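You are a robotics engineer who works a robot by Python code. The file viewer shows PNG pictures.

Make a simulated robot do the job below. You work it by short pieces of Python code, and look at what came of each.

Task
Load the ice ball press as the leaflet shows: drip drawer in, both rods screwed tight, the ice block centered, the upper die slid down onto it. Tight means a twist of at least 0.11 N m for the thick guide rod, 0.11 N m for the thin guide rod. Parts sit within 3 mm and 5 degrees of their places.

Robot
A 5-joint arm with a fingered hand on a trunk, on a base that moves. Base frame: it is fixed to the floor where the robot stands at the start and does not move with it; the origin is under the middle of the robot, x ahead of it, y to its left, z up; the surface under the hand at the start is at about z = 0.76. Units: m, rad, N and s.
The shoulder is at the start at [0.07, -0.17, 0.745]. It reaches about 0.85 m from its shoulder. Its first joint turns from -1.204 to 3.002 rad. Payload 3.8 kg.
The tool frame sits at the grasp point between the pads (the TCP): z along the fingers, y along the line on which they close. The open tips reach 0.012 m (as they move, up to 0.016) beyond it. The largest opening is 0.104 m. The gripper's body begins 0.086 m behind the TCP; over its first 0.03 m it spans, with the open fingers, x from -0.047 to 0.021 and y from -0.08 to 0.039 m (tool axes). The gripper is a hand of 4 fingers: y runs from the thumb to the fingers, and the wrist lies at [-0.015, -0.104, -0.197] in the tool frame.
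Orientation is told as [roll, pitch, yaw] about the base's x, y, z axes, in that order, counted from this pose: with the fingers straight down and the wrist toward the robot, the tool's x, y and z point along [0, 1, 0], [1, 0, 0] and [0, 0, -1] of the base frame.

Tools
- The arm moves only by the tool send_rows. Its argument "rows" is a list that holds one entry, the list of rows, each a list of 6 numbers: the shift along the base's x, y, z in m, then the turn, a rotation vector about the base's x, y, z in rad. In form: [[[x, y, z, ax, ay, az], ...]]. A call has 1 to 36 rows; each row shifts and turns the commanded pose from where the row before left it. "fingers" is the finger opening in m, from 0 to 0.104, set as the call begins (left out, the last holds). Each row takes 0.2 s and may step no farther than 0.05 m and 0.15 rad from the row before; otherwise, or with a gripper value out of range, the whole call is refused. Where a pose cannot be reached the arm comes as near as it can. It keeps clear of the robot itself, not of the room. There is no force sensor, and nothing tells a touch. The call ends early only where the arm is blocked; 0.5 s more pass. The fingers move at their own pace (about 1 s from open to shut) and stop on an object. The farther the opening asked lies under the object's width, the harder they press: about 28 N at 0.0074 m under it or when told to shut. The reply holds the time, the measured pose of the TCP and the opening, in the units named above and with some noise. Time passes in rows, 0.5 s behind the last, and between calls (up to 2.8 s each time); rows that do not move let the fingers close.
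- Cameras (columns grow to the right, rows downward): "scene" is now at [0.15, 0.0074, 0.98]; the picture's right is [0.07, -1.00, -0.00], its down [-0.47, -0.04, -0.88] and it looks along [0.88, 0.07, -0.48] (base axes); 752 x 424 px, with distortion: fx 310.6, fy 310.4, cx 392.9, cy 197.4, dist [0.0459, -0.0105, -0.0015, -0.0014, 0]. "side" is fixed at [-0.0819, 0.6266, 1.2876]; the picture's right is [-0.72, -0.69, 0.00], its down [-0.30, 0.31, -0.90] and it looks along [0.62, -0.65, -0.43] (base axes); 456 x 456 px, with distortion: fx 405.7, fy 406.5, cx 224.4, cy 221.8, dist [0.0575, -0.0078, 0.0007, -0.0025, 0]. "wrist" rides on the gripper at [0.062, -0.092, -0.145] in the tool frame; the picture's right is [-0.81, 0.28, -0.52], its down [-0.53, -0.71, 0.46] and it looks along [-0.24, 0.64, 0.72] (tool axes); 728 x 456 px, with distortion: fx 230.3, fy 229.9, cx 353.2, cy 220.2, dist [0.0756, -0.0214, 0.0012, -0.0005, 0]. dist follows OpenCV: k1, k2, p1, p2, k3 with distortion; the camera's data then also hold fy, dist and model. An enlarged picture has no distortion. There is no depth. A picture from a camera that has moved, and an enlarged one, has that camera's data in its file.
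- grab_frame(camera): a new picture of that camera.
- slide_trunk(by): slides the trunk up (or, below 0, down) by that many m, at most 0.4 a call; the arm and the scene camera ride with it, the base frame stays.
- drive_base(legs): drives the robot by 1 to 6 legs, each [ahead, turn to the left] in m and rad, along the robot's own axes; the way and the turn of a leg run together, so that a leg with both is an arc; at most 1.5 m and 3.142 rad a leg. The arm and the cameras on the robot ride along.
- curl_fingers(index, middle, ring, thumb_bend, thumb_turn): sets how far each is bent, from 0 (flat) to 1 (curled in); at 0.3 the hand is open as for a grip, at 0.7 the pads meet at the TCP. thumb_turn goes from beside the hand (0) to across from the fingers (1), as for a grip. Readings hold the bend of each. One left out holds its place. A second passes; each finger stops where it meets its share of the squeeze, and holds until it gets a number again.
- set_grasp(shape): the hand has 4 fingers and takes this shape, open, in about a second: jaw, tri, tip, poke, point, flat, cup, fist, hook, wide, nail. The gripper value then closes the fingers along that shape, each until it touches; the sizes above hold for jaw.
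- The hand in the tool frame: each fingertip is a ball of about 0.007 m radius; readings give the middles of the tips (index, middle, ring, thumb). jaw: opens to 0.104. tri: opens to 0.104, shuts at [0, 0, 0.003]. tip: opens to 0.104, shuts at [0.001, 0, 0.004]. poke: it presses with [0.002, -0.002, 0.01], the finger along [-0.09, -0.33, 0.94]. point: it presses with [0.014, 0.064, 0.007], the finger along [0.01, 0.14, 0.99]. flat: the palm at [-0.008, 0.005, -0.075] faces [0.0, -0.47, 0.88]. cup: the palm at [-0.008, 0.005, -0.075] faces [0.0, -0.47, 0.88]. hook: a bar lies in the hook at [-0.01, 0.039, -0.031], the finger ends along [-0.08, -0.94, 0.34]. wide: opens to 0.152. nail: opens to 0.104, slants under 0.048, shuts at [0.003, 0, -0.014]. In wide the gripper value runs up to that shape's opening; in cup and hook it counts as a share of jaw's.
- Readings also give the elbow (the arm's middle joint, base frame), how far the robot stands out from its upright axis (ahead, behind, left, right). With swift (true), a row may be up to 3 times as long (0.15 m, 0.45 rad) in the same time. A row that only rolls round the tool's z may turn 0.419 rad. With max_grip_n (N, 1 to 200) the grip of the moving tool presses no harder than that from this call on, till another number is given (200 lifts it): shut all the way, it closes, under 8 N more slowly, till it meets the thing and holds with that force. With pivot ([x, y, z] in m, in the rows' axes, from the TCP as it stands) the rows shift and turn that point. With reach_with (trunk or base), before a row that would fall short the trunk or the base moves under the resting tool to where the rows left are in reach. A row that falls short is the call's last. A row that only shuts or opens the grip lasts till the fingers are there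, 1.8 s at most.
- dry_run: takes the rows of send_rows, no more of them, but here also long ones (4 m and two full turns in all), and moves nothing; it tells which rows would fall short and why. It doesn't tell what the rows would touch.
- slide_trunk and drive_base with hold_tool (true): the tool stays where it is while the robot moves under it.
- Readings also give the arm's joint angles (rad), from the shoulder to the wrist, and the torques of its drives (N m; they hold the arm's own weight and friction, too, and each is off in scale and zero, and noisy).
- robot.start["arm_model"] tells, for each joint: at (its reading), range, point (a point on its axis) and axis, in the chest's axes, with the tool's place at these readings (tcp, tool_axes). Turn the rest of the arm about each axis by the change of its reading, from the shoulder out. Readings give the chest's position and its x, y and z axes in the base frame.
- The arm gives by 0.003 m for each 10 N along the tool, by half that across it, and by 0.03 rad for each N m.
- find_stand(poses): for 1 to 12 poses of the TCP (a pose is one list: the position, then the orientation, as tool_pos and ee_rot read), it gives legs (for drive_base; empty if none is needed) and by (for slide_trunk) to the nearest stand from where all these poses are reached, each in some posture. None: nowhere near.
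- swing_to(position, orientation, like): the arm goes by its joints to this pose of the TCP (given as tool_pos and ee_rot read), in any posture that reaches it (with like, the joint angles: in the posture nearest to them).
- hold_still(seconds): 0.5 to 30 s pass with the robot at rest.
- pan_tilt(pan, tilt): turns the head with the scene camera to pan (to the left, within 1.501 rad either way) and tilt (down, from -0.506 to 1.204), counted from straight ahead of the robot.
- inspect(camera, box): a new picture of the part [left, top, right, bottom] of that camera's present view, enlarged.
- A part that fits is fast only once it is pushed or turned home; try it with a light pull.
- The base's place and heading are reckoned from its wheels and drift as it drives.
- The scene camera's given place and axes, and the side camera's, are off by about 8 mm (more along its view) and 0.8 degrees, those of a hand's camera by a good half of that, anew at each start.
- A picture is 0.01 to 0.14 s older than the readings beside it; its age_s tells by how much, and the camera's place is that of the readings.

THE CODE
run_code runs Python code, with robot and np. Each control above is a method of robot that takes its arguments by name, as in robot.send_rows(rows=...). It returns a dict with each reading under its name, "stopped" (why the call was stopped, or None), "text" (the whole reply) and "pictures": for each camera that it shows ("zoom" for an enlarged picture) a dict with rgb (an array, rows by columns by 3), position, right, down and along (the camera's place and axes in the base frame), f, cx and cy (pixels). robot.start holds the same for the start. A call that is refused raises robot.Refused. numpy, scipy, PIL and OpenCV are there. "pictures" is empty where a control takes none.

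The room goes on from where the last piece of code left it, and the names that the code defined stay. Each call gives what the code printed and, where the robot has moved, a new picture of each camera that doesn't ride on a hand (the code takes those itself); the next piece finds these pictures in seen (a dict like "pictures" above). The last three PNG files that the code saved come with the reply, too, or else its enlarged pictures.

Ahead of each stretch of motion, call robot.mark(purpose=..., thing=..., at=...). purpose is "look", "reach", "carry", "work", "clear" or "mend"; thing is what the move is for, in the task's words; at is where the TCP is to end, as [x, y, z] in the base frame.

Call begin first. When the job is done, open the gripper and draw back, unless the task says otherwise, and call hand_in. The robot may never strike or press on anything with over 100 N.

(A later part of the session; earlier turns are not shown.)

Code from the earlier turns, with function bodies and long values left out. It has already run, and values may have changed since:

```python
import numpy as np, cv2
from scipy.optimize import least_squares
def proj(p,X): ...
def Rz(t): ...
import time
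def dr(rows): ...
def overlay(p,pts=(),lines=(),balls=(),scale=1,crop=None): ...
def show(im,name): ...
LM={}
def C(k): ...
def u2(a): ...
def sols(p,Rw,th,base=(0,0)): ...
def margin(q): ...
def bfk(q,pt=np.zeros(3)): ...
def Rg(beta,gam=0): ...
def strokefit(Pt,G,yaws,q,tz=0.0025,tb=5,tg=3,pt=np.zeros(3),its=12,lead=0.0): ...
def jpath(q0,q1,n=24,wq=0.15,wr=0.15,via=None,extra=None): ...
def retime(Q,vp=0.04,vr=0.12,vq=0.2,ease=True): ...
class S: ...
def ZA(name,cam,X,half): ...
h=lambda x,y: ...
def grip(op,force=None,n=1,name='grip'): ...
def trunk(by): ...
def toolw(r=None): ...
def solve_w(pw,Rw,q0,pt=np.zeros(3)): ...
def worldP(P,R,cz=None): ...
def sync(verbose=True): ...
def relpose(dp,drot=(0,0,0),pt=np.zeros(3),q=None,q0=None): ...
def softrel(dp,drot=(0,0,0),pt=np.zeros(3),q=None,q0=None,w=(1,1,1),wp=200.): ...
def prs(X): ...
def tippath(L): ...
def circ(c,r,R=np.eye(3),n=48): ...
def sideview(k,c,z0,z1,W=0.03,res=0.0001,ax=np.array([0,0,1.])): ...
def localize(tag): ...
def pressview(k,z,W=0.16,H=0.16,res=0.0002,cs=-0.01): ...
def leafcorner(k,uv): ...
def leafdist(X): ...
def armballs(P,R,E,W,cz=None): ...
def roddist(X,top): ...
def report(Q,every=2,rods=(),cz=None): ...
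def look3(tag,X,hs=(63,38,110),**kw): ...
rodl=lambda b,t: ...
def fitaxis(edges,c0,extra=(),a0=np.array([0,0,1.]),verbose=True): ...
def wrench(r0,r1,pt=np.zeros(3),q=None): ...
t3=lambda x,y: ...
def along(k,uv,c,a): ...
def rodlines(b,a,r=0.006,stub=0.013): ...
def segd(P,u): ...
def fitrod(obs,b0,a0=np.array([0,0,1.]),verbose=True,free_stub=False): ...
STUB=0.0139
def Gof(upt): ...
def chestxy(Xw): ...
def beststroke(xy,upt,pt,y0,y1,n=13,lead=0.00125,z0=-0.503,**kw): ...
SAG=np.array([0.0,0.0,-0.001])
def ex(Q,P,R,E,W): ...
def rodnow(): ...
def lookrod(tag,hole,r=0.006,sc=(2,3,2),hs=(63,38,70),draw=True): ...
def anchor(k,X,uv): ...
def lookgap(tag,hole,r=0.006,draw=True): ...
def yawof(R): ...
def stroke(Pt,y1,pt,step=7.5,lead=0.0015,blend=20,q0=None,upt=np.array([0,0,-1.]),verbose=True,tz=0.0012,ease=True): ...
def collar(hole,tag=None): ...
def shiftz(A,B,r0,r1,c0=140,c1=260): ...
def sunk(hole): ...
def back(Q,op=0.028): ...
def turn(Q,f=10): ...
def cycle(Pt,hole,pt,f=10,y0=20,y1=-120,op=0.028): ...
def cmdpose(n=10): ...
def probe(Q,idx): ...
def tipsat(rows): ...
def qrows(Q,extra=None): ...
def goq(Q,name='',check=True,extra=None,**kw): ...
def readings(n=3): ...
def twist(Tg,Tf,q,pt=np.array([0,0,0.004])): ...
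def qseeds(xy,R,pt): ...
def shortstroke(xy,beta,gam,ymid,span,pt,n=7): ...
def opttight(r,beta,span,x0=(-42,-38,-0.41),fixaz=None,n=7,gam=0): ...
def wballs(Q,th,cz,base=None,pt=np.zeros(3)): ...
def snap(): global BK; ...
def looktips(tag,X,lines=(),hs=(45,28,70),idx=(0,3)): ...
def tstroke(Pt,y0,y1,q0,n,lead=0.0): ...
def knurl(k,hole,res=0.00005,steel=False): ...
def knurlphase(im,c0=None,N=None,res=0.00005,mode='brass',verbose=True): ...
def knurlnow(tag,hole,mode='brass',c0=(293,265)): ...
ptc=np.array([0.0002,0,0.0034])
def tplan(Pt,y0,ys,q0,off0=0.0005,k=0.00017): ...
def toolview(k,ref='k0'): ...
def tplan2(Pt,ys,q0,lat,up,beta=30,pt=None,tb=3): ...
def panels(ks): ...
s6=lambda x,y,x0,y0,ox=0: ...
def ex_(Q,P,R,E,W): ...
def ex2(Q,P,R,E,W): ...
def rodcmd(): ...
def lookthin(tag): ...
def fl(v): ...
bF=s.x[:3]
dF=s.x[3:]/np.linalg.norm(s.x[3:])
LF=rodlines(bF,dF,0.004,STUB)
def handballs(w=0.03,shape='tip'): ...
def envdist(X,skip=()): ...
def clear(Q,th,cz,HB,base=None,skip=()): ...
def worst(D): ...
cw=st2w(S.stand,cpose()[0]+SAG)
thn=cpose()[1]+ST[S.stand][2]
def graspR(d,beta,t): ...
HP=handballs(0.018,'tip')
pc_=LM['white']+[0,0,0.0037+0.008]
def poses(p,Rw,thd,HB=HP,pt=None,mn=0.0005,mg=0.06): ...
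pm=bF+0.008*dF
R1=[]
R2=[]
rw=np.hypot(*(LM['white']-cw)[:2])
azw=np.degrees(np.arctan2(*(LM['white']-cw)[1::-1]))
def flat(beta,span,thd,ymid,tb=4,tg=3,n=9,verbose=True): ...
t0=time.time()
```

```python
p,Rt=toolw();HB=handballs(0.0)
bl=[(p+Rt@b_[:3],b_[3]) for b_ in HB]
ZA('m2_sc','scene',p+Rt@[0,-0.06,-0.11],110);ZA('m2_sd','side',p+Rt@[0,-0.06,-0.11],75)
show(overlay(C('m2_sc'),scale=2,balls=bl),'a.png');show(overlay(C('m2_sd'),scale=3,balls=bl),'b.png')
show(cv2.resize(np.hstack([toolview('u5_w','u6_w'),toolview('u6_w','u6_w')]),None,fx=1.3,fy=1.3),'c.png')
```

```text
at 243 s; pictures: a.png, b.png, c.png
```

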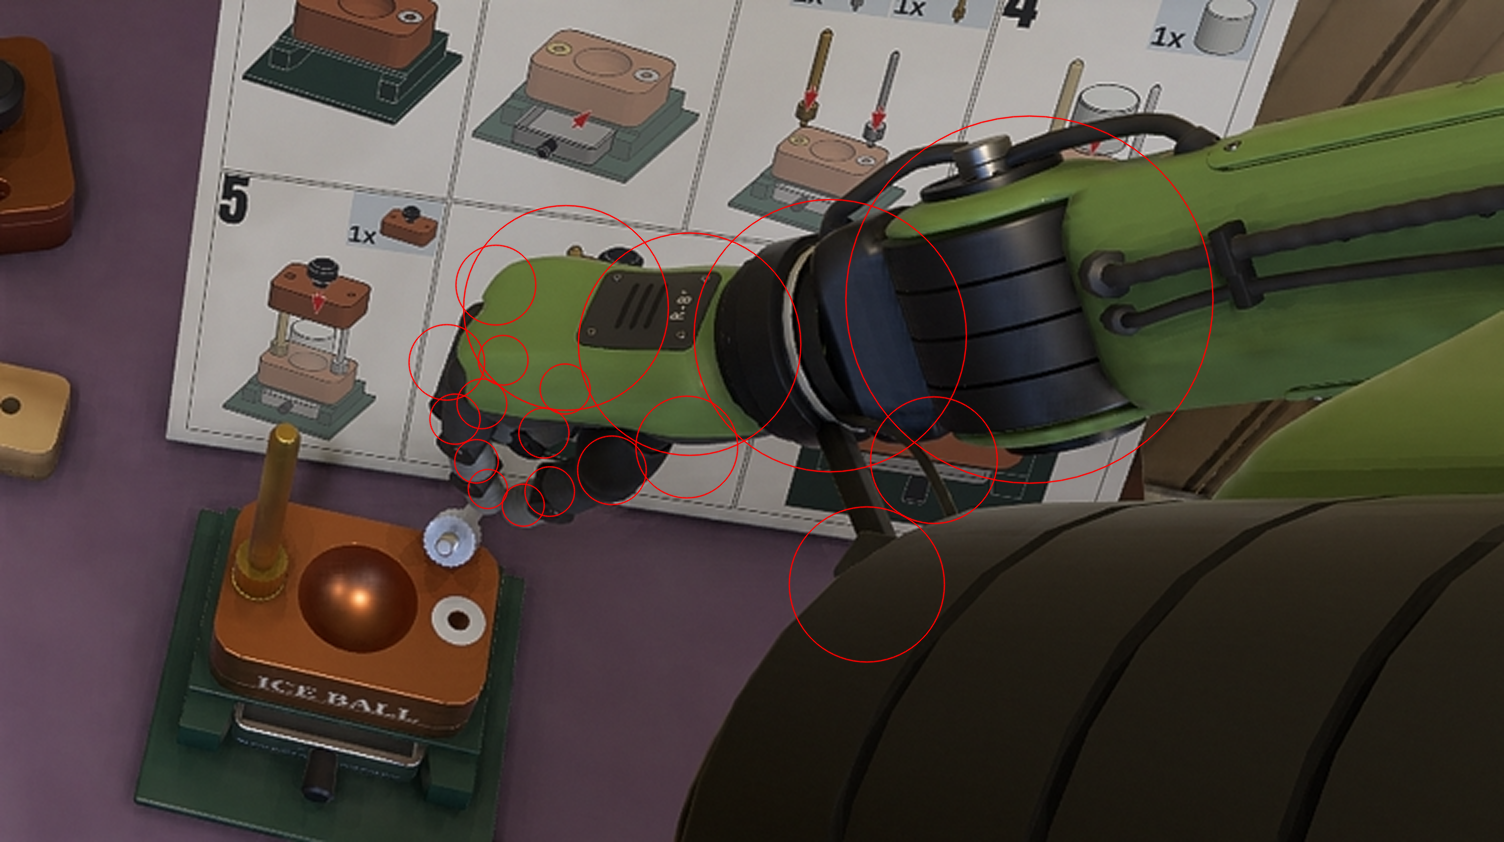

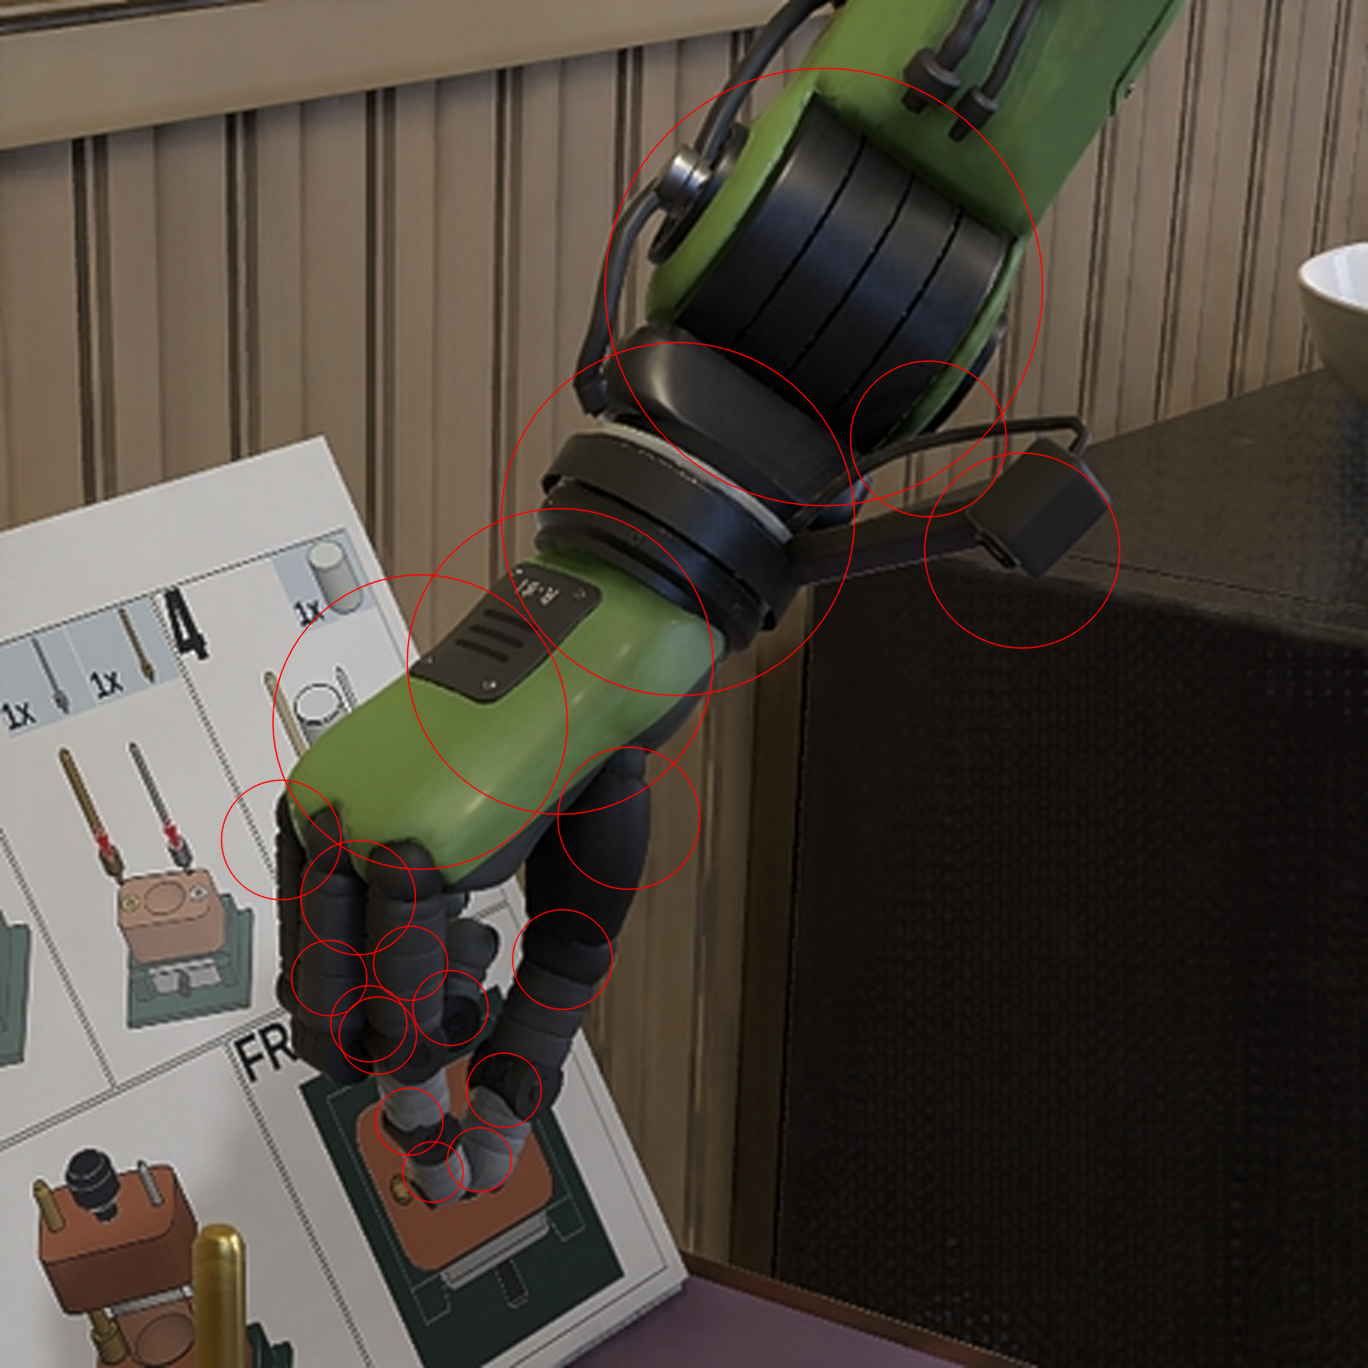

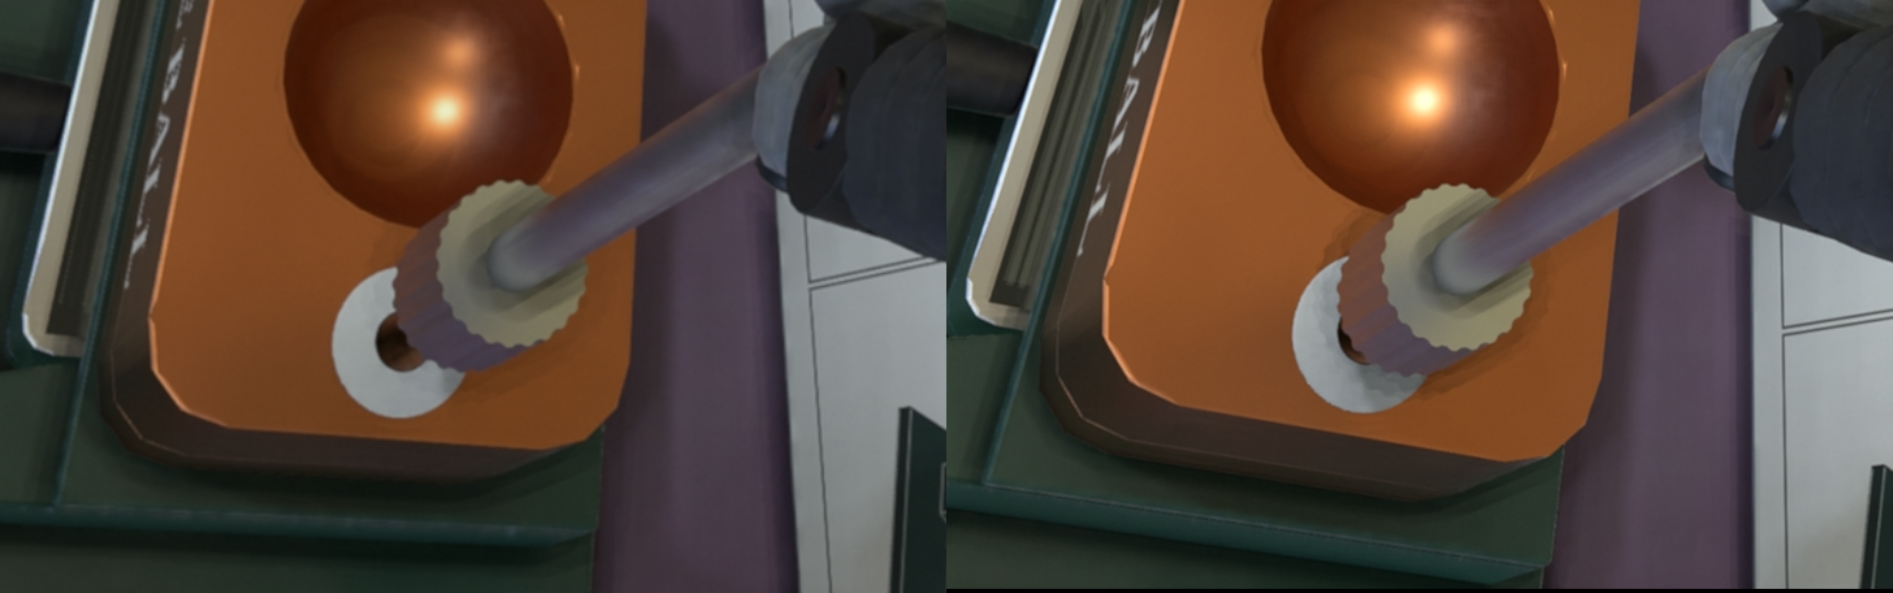

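```python
SG=0.0105;BET=-81
Rpick=graspR(dF,BET,13);ppick=bF+SG*dF
qP,czP=solve_w(ppick,Rpick,np.array([-0.77,1.4,1.17,1.28,1.92]),pt=ptc);print(qP,czP,ppick)
HB=handballs(0.032)
for dz in(0,0.02,0.05,0.1,0.2,0.25):
    D=clear(qP,thn,czP+dz,HB);print(dz,{k:(round(float(v.min()),3),int(v.argmin())) for k,v in D.items() if v.min()<0.06})
Q=retime(jpath(S.q,qP,n=14,wq=0.3),vp=0.04,vr=0.13,vq=0.2)
D=clear(Q,thn,S.cz,HB);print(len(Q),{k:round(float(v.min()),3) for k,v in D.items()})
P,R,_,E,W=bfk(Q);Pw,Rw=worldP(P,R);print(Pw.round(3).tolist())
Pq,Rq,_,E,W=bfk(qP[None]);print('elbow',worldP(E,Rq,czP)[0],'wrist',worldP(W,Rq,czP)[0])
print(dr(qrows(Q)[0]))
```

```text
[-0.7582  1.3941  1.1612  1.2722  1.9256] 1.1769783592873573 [0.4924 0.0136 0.841 ]
0 {'leaf': (0.012, 16), 'roof': (0.04, 4), 'die': (0.004, 4), 'thick': (0.056, 0)}
0.02 {'leaf': (0.022, 16), 'die': (0.024, 4), 'thick': (0.056, 0)}
0.05 {'leaf': (0.037, 16), 'die': (0.054, 4), 'thick': (0.056, 0)}
0.1 {'thick': (0.056, 0)}
0.2 {}
0.25 {}
10 {'table': 0.161, 'leaf': 0.144, 'plate': 0.157, 'roof': 0.133, 'die': 0.097, 'thick': 0.04, 'ice': 0.226, 'stand': 0.223}
[[0.463, 0.004, 0.935], [0.466, 0.008, 0.94], [0.47, 0.014, 0.952], [0.475, 0.018, 0.968], [0.479, 0.021, 0.986], [0.483, 0.022, 1.007], [0.487, 0.022, 1.031], [0.49, 0.019, 1.057], [0.493, 0.015, 1.086], [0.495, 0.012, 1.1]]
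elbow [[ 0.4011 -0.2313  1.1124]] wrist [[ 0.6043 -0.1653  0.9239]]
every row is in reach
at 243 s; pictures: scene, side
```

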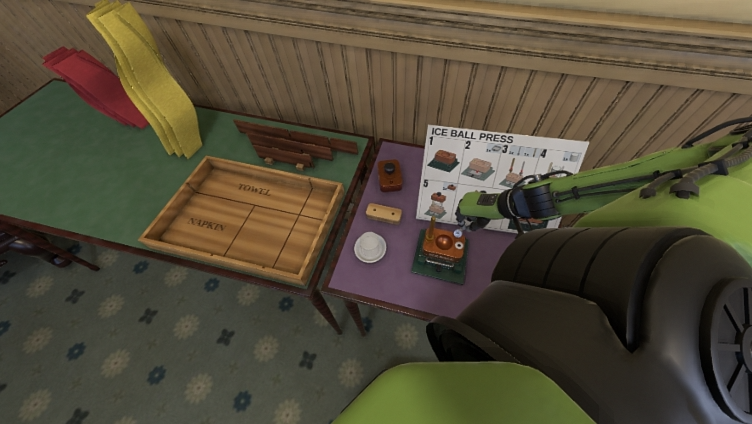

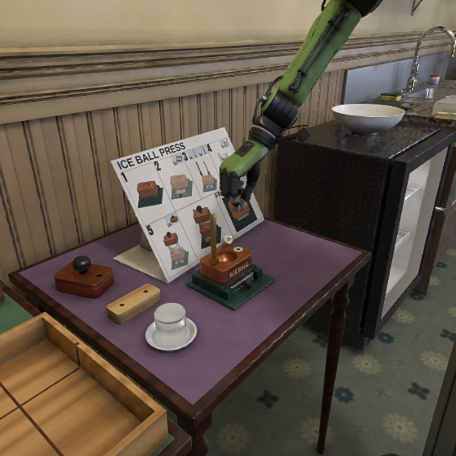

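```python
robot.mark(purpose='mend',thing='thin guide rod (fallen; pick it up by the collar)',at=[0.494,0.012,0.843])
goq(Q,'to fallen',fingers=0.032,max_grip_n=200.0)
trunk(czP+0.03-S.cz)
p,Rt=toolw();print(((p+Rt@ptc-ppick)*1000).round(1),S.r['fingertips'])
looktips('m3',ppick+[0,0,0.015],LF,hs=(63,38,90))
```

```text
t 245.2 tcp [0.4913 0.0193 1.1019] rpy [55.9 -9.1 67. ] open 0.0291 | cz 1.4346 (1.4348) th 58.77 | meas-cmd [-1.6  1.3  0.5] [0.12 0.14 0.05] dq [ 0.001 -0.001  0.005 -0.001  0.001] tau [ 1.56 11.04 -1.47  0.53  0.01]
t 248.4 tcp [0.4916 0.0184 0.8743] rpy [55.7 -9.2 67. ] open 0.0291 | cz 1.2070 (1.2088) th 58.77 | meas-cmd [-1.2  0.4  0.6] [ 0.23 -0.03  0.09] dq [ 0.001 -0.001  0.005 -0.003 -0.001] tau [ 1.07 11.06 -1.42  0.53  0.  ]
[-1.4  0.3 31.6] [[-0.0002, 0.022, 0.0044], [-0.0089, -0.0043, -0.0459], [-0.0245, -0.0076, -0.0548], [0.0005, -0.0238, 0.0024]]
at 248 s; pictures: scene, side, a.png, b.png, c.png
```

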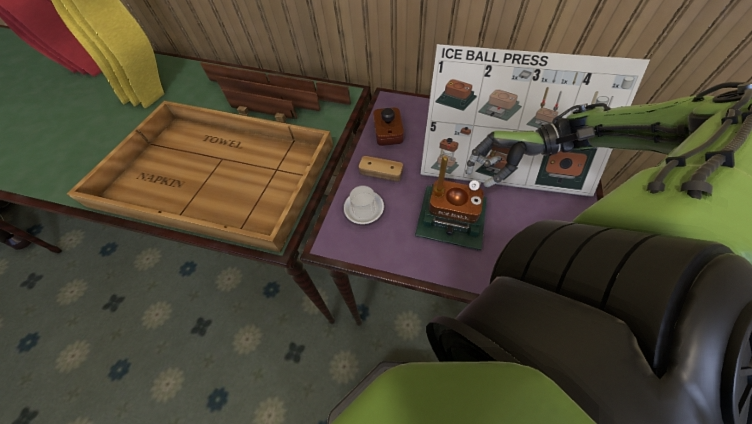

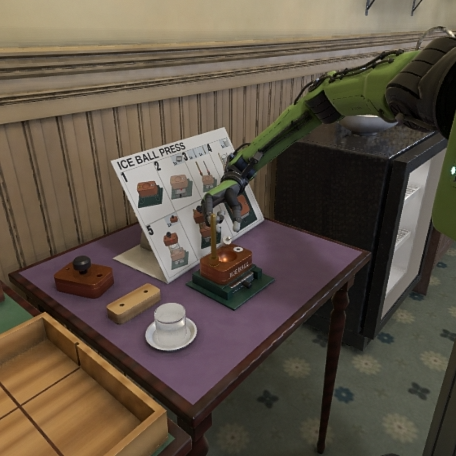

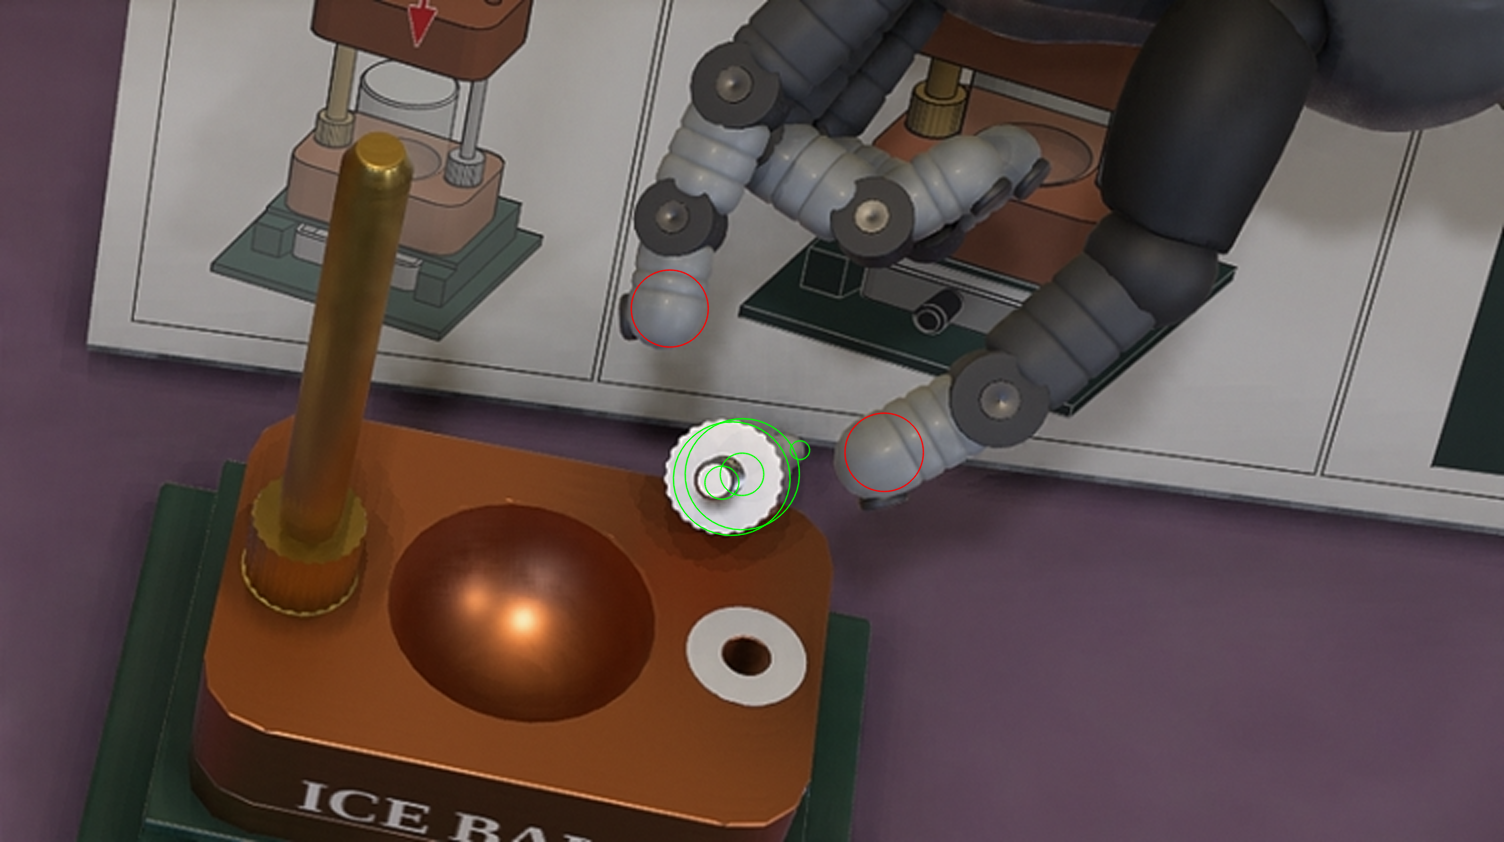

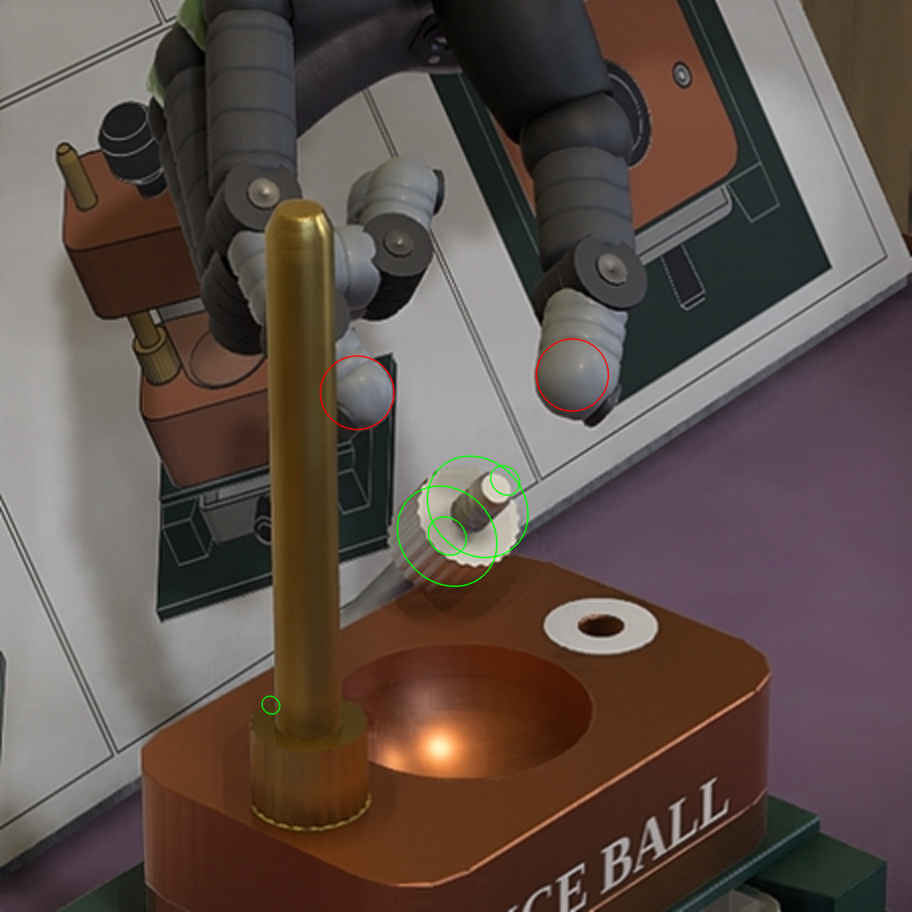

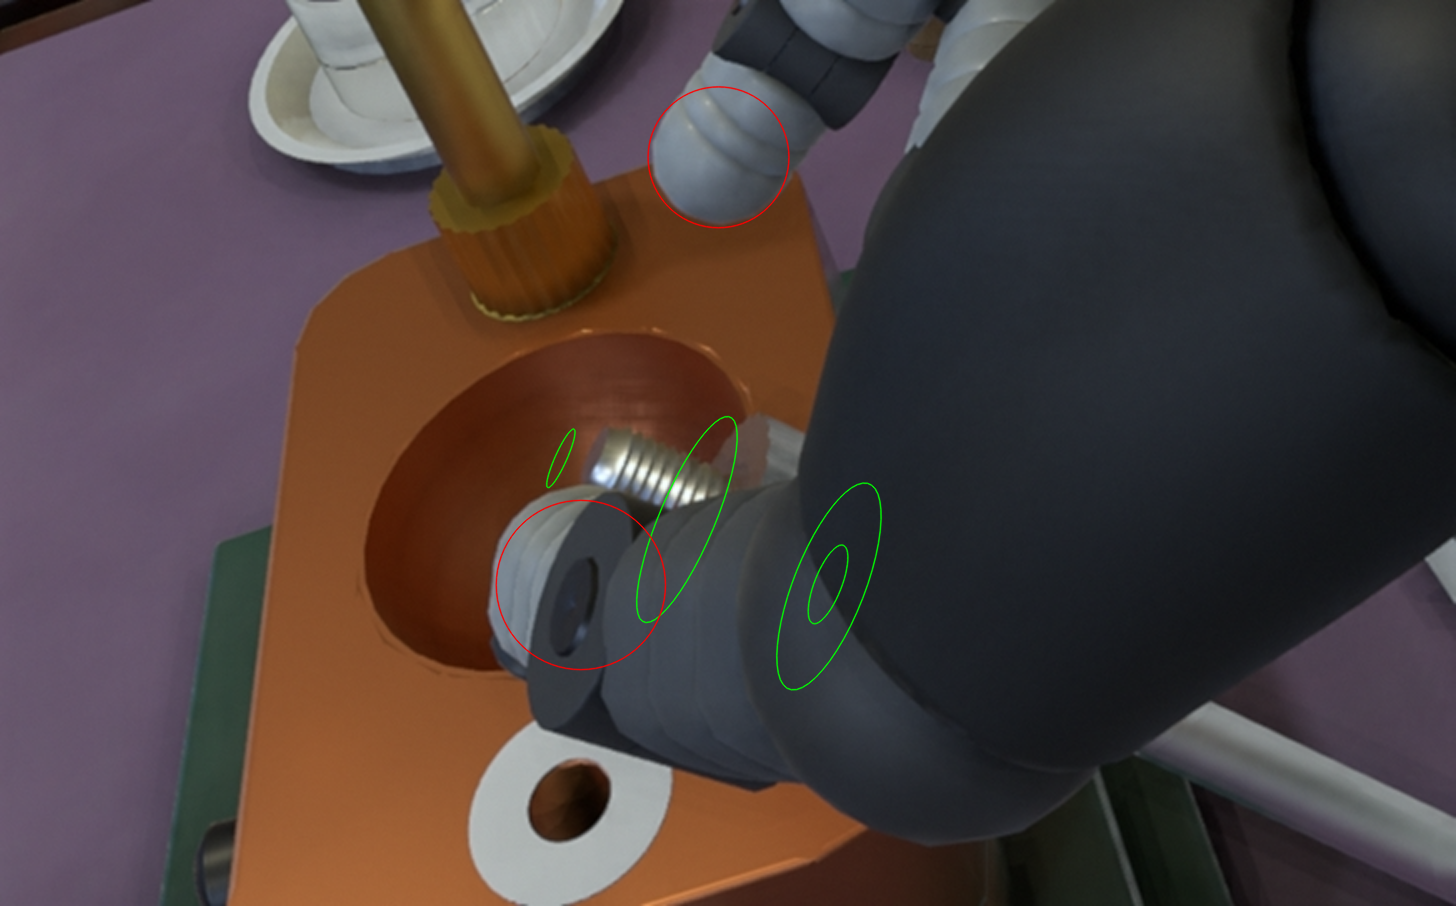

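```python
ZA('m3_w2','wrist',bF+0.09*dF,110)
ob=[('m3_sc',h(724,477),0.0),('m3_sc',h(714,481),-STUB),('m3_sd',h(471,515),0.0),('m3_sd',h(495,486),-STUB),('m3_w',h(598,457),-STUB)]
def fl(v):
    d=v[3:]/np.linalg.norm(v[3:]);return np.r_[np.concatenate([(proj(C(k),v[:3]+s*d)[0]-uv)*(0.35 if k!='m3_w' else 0.2) for k,uv,s in ob]),(v[2]+0.118*d[2]-0.7640)*1000,np.linalg.norm(v[3:])-1,(np.arctan2(d[1],d[0])-np.radians(-14.2))*20]
s=least_squares(fl,np.r_[bF,dF]);bF2=s.x[:3];dF2=s.x[3:]/np.linalg.norm(s.x[3:]);print(s.fun.round(1),bF2,dF2,'tip',bF2+0.118*dF2,'az %.1f el %.1f'%(np.degrees(np.arctan2(dF2[1],dF2[0])),np.degrees(np.arcsin(dF2[2]))))
LF=rodlines(bF2,dF2,0.004,STUB)+[np.array([bF2,bF2+0.118*dF2])]
for s_,n in(('_sc','a.png'),('_sd','b.png'),('_w2','c.png')):show(overlay(C('m3'+s_),scale=2,lines=LF),n)
```

```text
[ 0.4 -0.4  0.2 -0.1 -0.8 -0.2 -0.2  0.6 -1.   0.4 -0.1  0.  -0.2] [0.4876 0.0161 0.8463] [ 0.6914 -0.1823 -0.6991] tip [ 0.5692 -0.0054  0.7639] az -14.8 el -44.4
at 248 s; pictures: a.png, b.png, c.png
```

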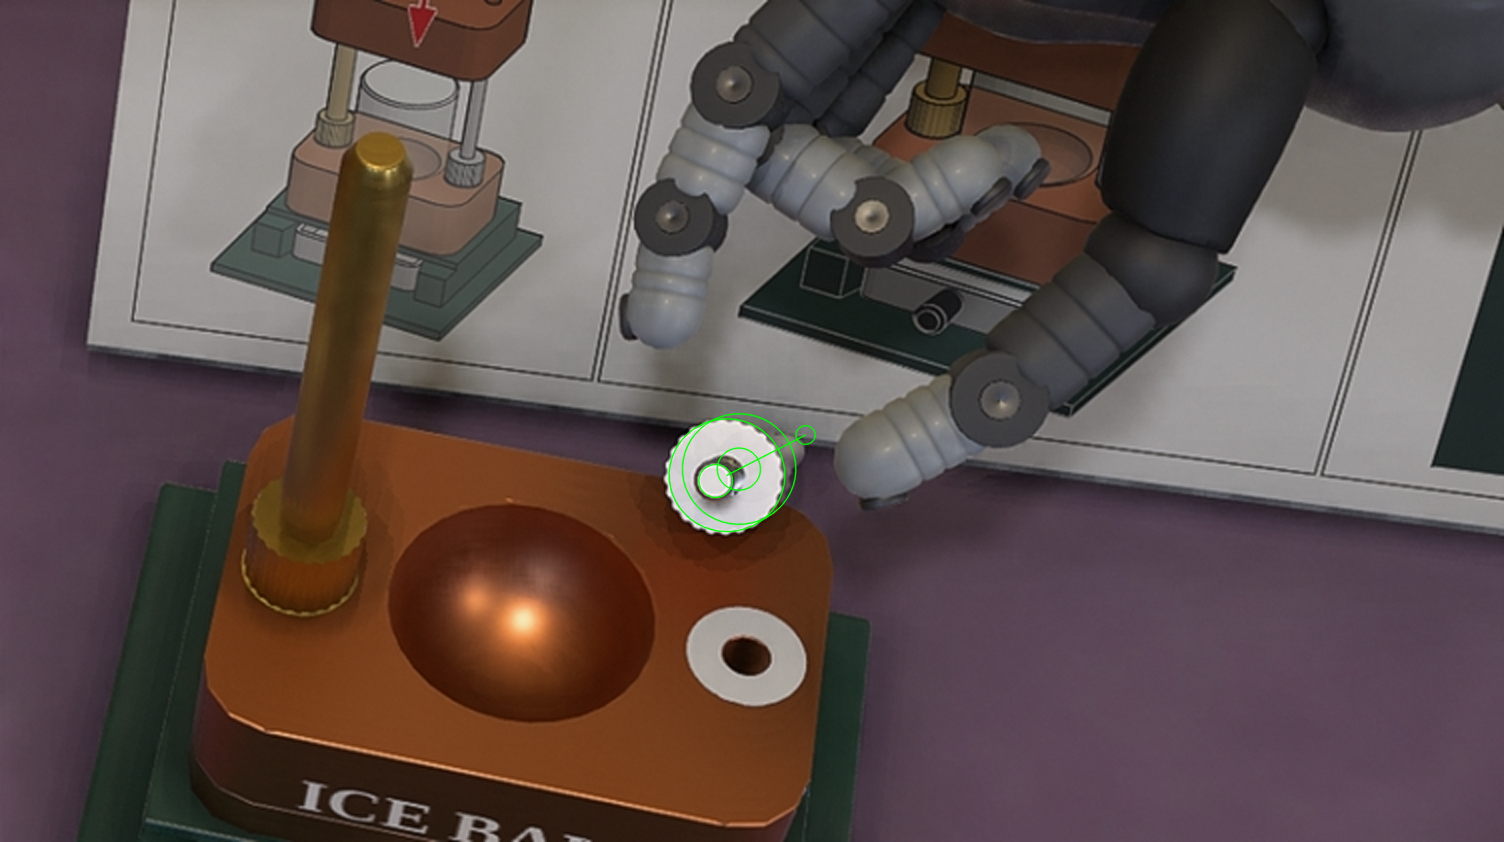

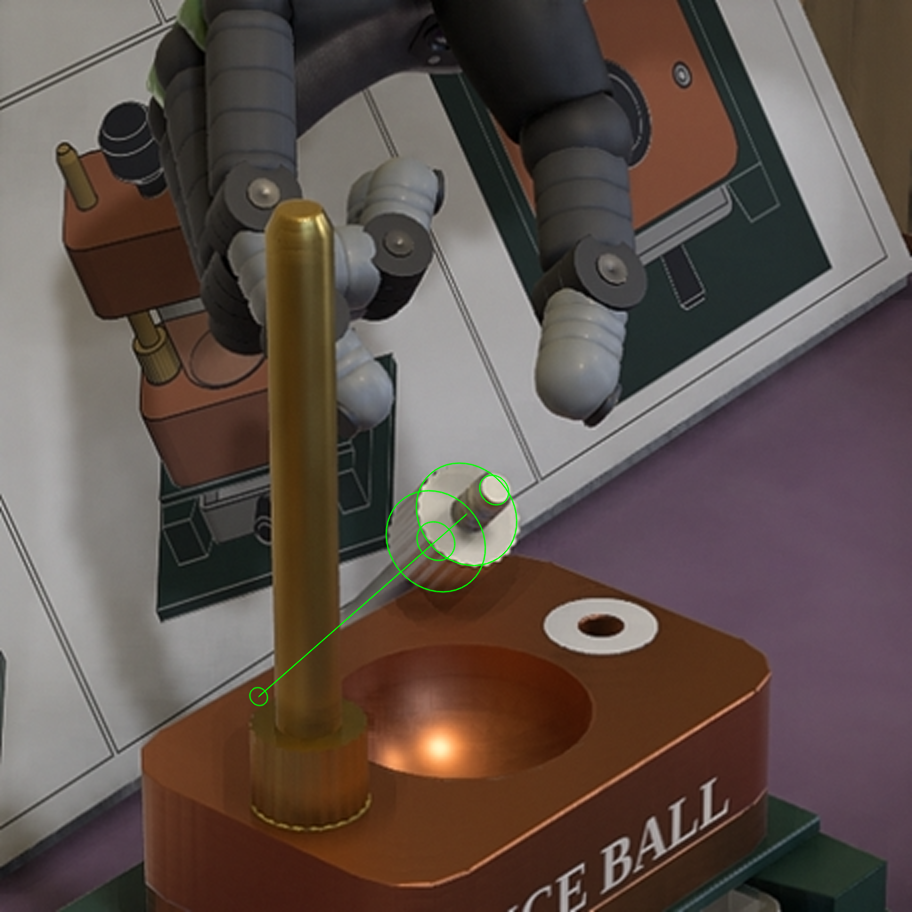

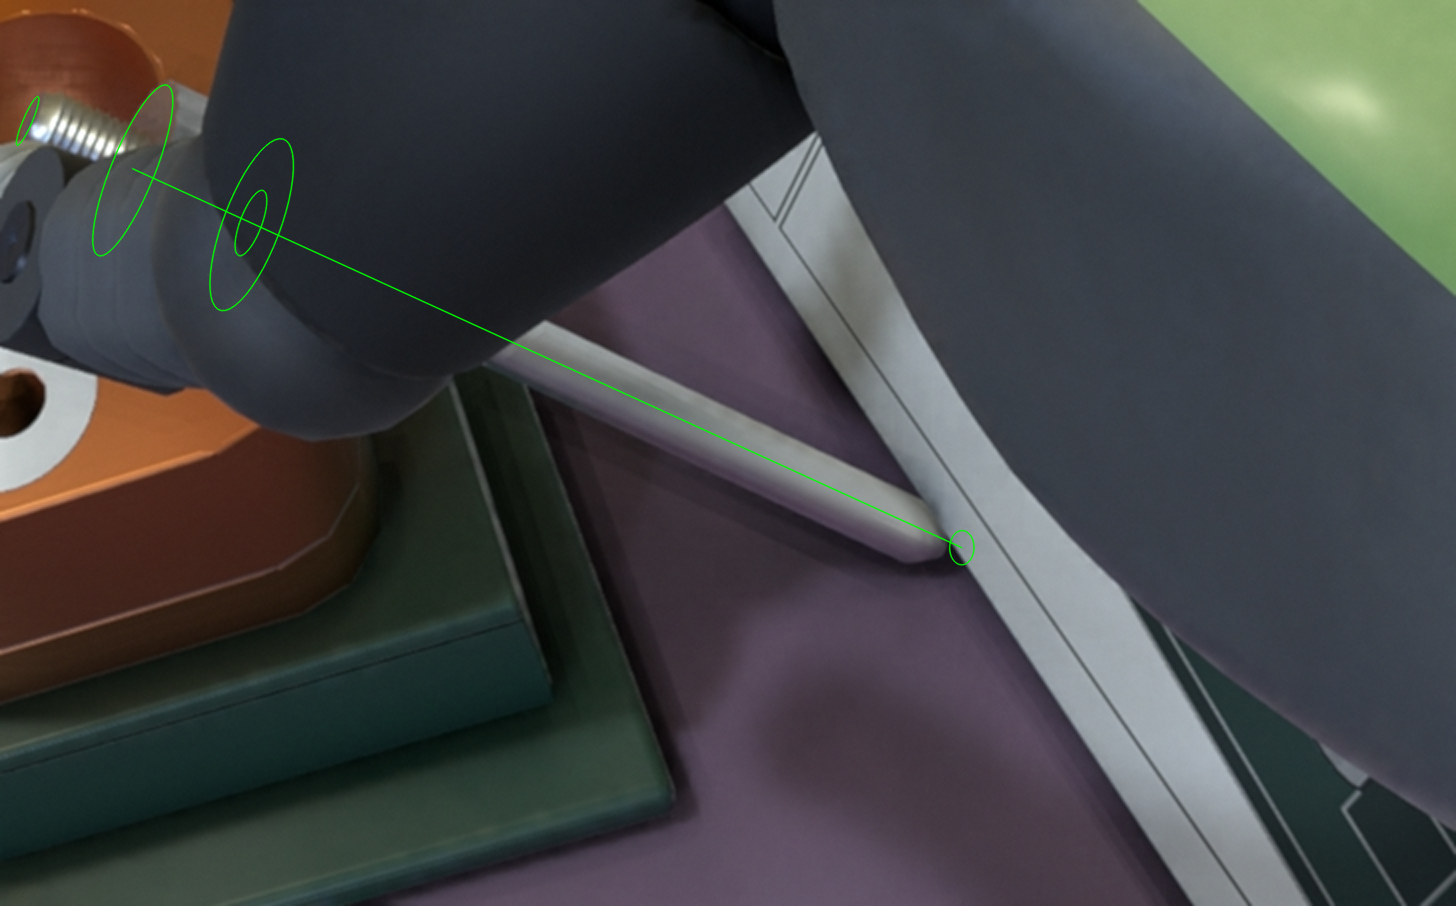

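```python
bF=np.array([0.4872,0.016,0.8465]);dF=np.array([0.678,-0.178,-0.713]);dF/=np.linalg.norm(dF);LF=rodlines(bF,dF,0.004,STUB)
ppick=bF+0.0095*dF;p,Rt=toolw();dp=ppick-(p+Rt@ptc);print(dp)
q,dz=relpose([dp[0]-0.0003,dp[1],0],pt=ptc);print(q-S.q,dz)
goq(np.array([S.q,q]),'shift')
r0=S.r
trunk(dp[2]+dz)
p,Rt=toolw();print(((p+Rt@ptc-ppick)*1000).round(1),Rt.T@(ppick-p)*1000,wrench(r0,S.r))
looktips('m4',ppick,LF,hs=(63,38,90))
```

```text
[ 0.0026  0.0004 -0.0328]
[ 0.0044  0.0038 -0.0059  0.0052  0.0058] -0.002321297350982664
t 248.9 tcp [0.4944 0.0195 0.877 ] rpy [55.7 -9.1 67. ] open 0.0291 | cz 1.2070 (1.2087) th 58.77 | meas-cmd [-0.6  1.1  1. ] [0.13 0.02 0.09] dq [ 0.002 -0.002  0.004 -0.003 -0.001] tau [ 1.83 12.18 -1.74  0.67  0.1 ]
t 249.9 tcp [0.4955 0.02   0.8406] rpy [55.9 -9.2 67.1] open 0.0295 | cz 1.1718 (1.1711) th 58.77 | meas-cmd [ 0.5  1.5 -0.2] [0.22 0.1  0.17] dq [0.004 0.002 0.004 0.001 0.003] tau [ 1.06 11.33 -1.44  0.53  0.01]
[ 1.3  1.2 -0.8] [ 1.5072 -1.4305  3.39  ] (array([-1.3674, -0.8348,  2.7666]), array([ 0.1004, -0.036 , -0.0091,  0.0044, -0.007 ]))
at 250 s; pictures: scene, side, a.png, b.png, c.png
```

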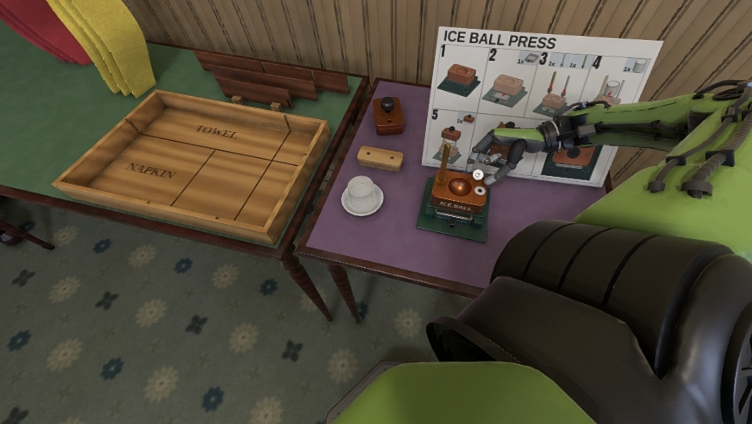

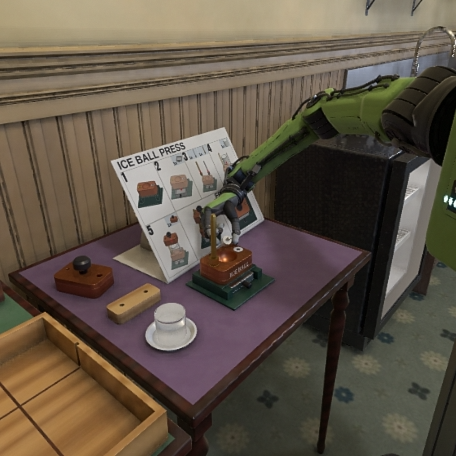

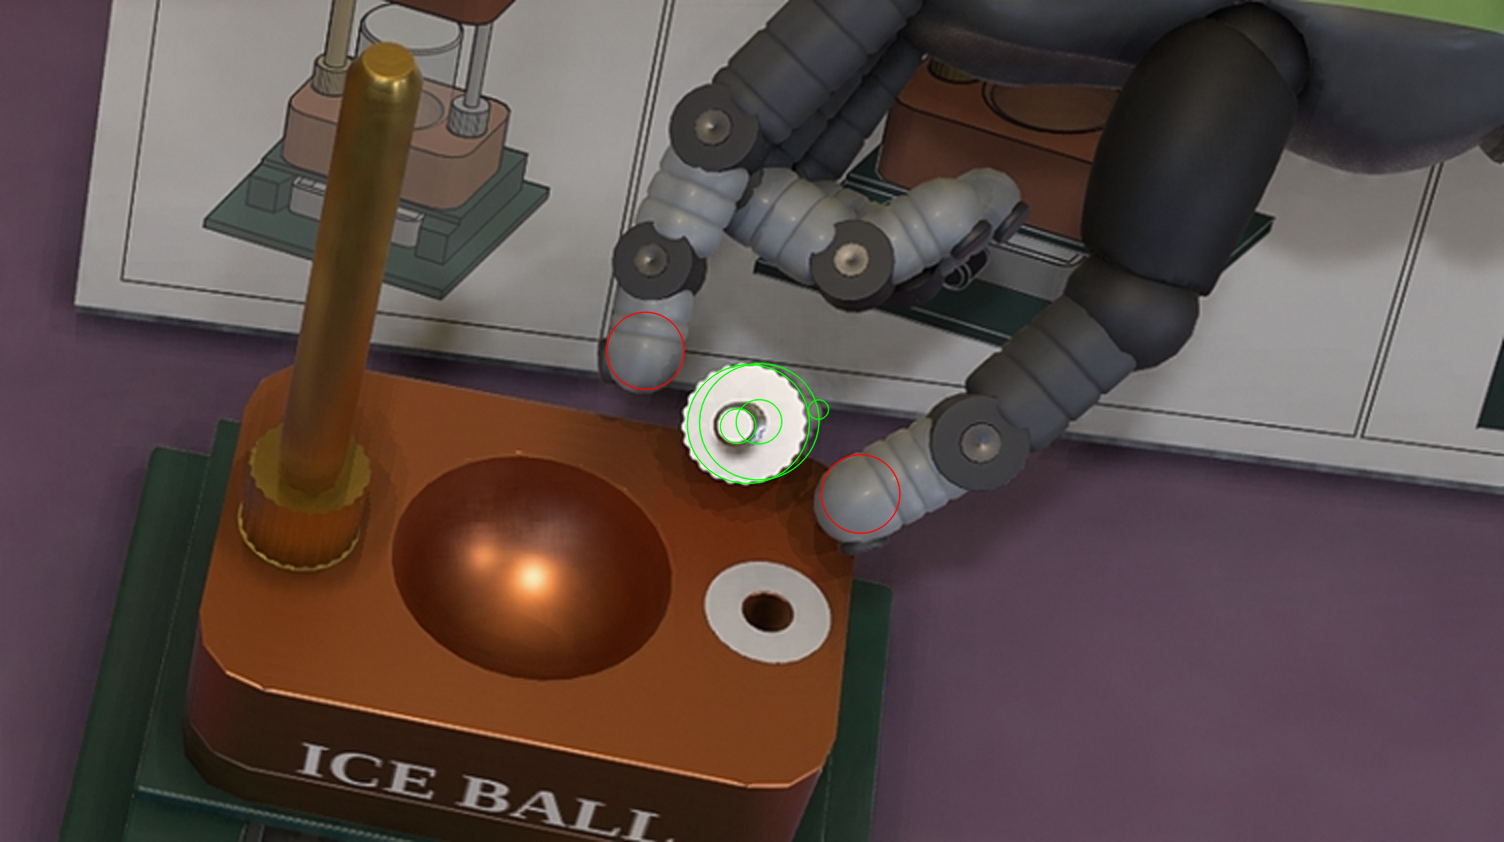

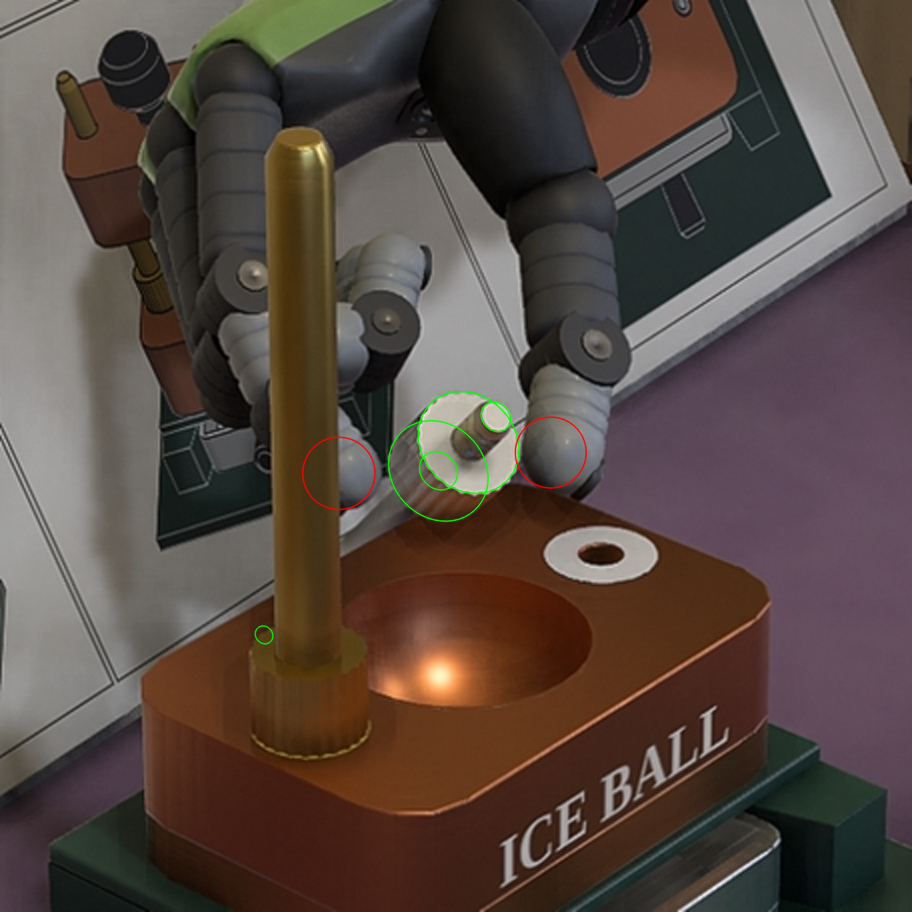

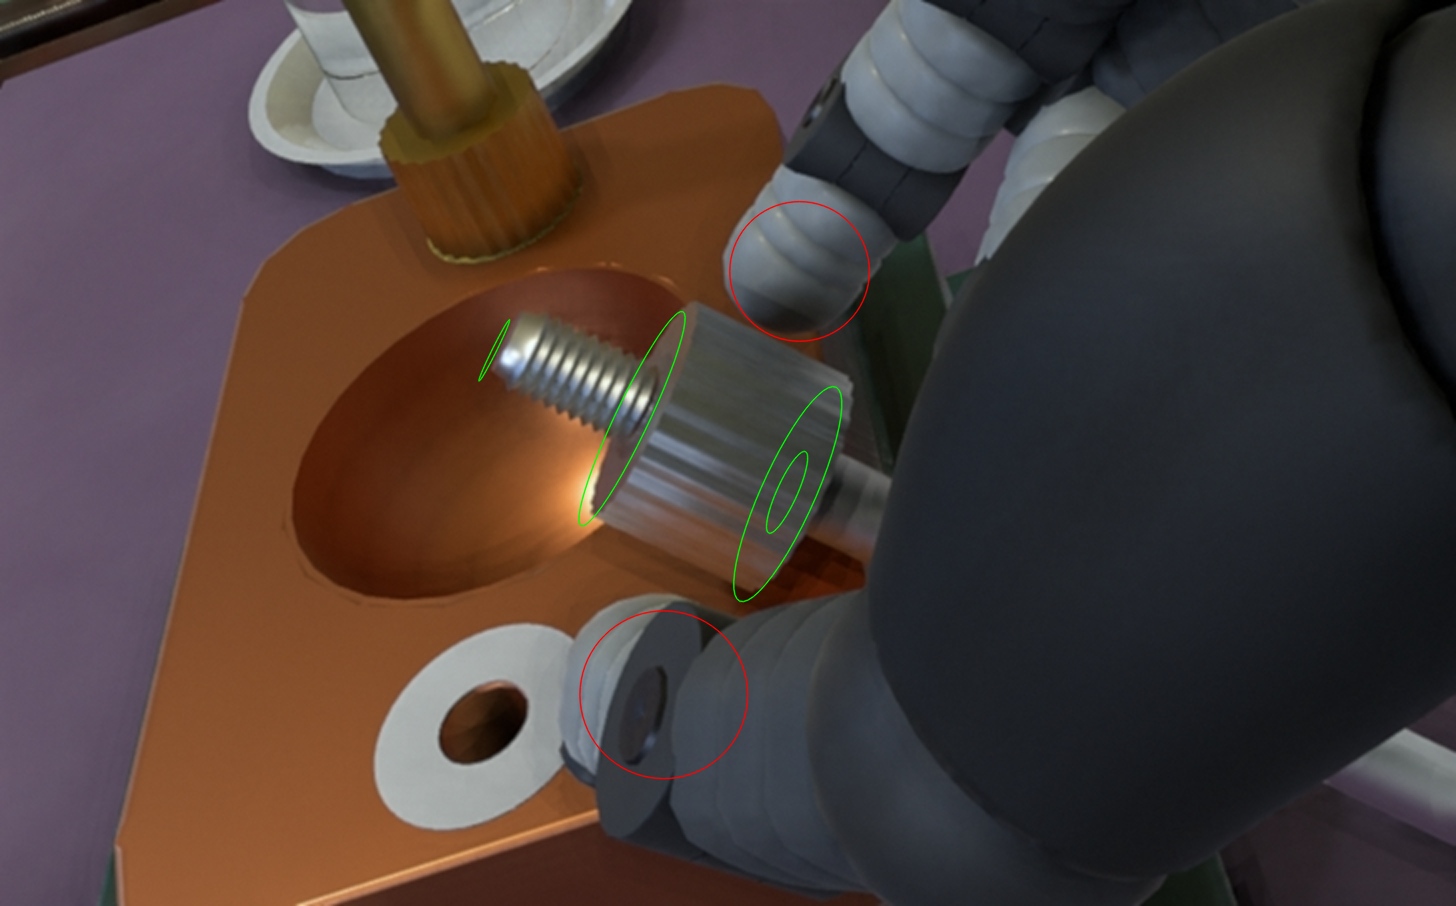

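```python
grip(0.0,20)
q,e,eo=softrel(-0.007*dF,pt=ptc,w=(0.1,1,1));print(e,eo,q-S.q)
HB=handballs(0.016);D=clear(np.array([S.q,q]),thn,S.cz,HB);print({k:v.min(1).round(3) for k,v in D.items() if v.min()<0.03})
ZA('m5_w0','wrist',ppick,90)
goq(np.array([S.q,(S.q+q)/2,q]),'draw')
looktips('m5',ppick+0.02*dF,(),hs=(63,38,130))
print(S.r['fingertips'])
```

```text
t 251.4 tcp [0.4952 0.0198 0.8401] rpy [55.9 -9.2 67.1] open 0.0151 | cz 1.1718 (1.1712) th 58.77 | meas-cmd [ 0.2  1.3 -0.7] [0.22 0.1  0.17] dq [0.004 0.    0.004 0.001 0.003] tau [ 1.54 11.77 -1.63  0.59  0.08]
   tips [[0.0004, 0.0133, 0.0037], [-0.0084, -0.0028, -0.0525], [-0.0257, -0.0071, -0.0619], [0.0001, -0.0163, 0.0016]] [0.65, 0.97, 0.99, 0.63, 1.0]
[ 0.  0. -0.] [ 3.3155  0.0567 -0.0286] [-0.0293  0.0457  0.0193  0.0067  0.0073]
{'leaf': array([0.008, 0.008]), 'die': array([0.002, 0.008])}
t 252.3 tcp [0.4899 0.0215 0.8462] rpy [55.5 -7.2 70. ] open 0.015 | cz 1.1718 (1.1712) th 58.77 | meas-cmd [-0.4  1.6  0.3] [0.13 0.13 0.31] dq [ 0.001  0.003  0.005 -0.001  0.002] tau [ 1.51 10.96 -1.88  0.84  0.07]
[[0.0004, 0.0133, 0.0037], [-0.0083, -0.003, -0.058], [-0.025, -0.0054, -0.0662], [-0.0005, -0.0149, 0.002]]
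at 252 s; pictures: scene, side, a.png, b.png, c.png
```

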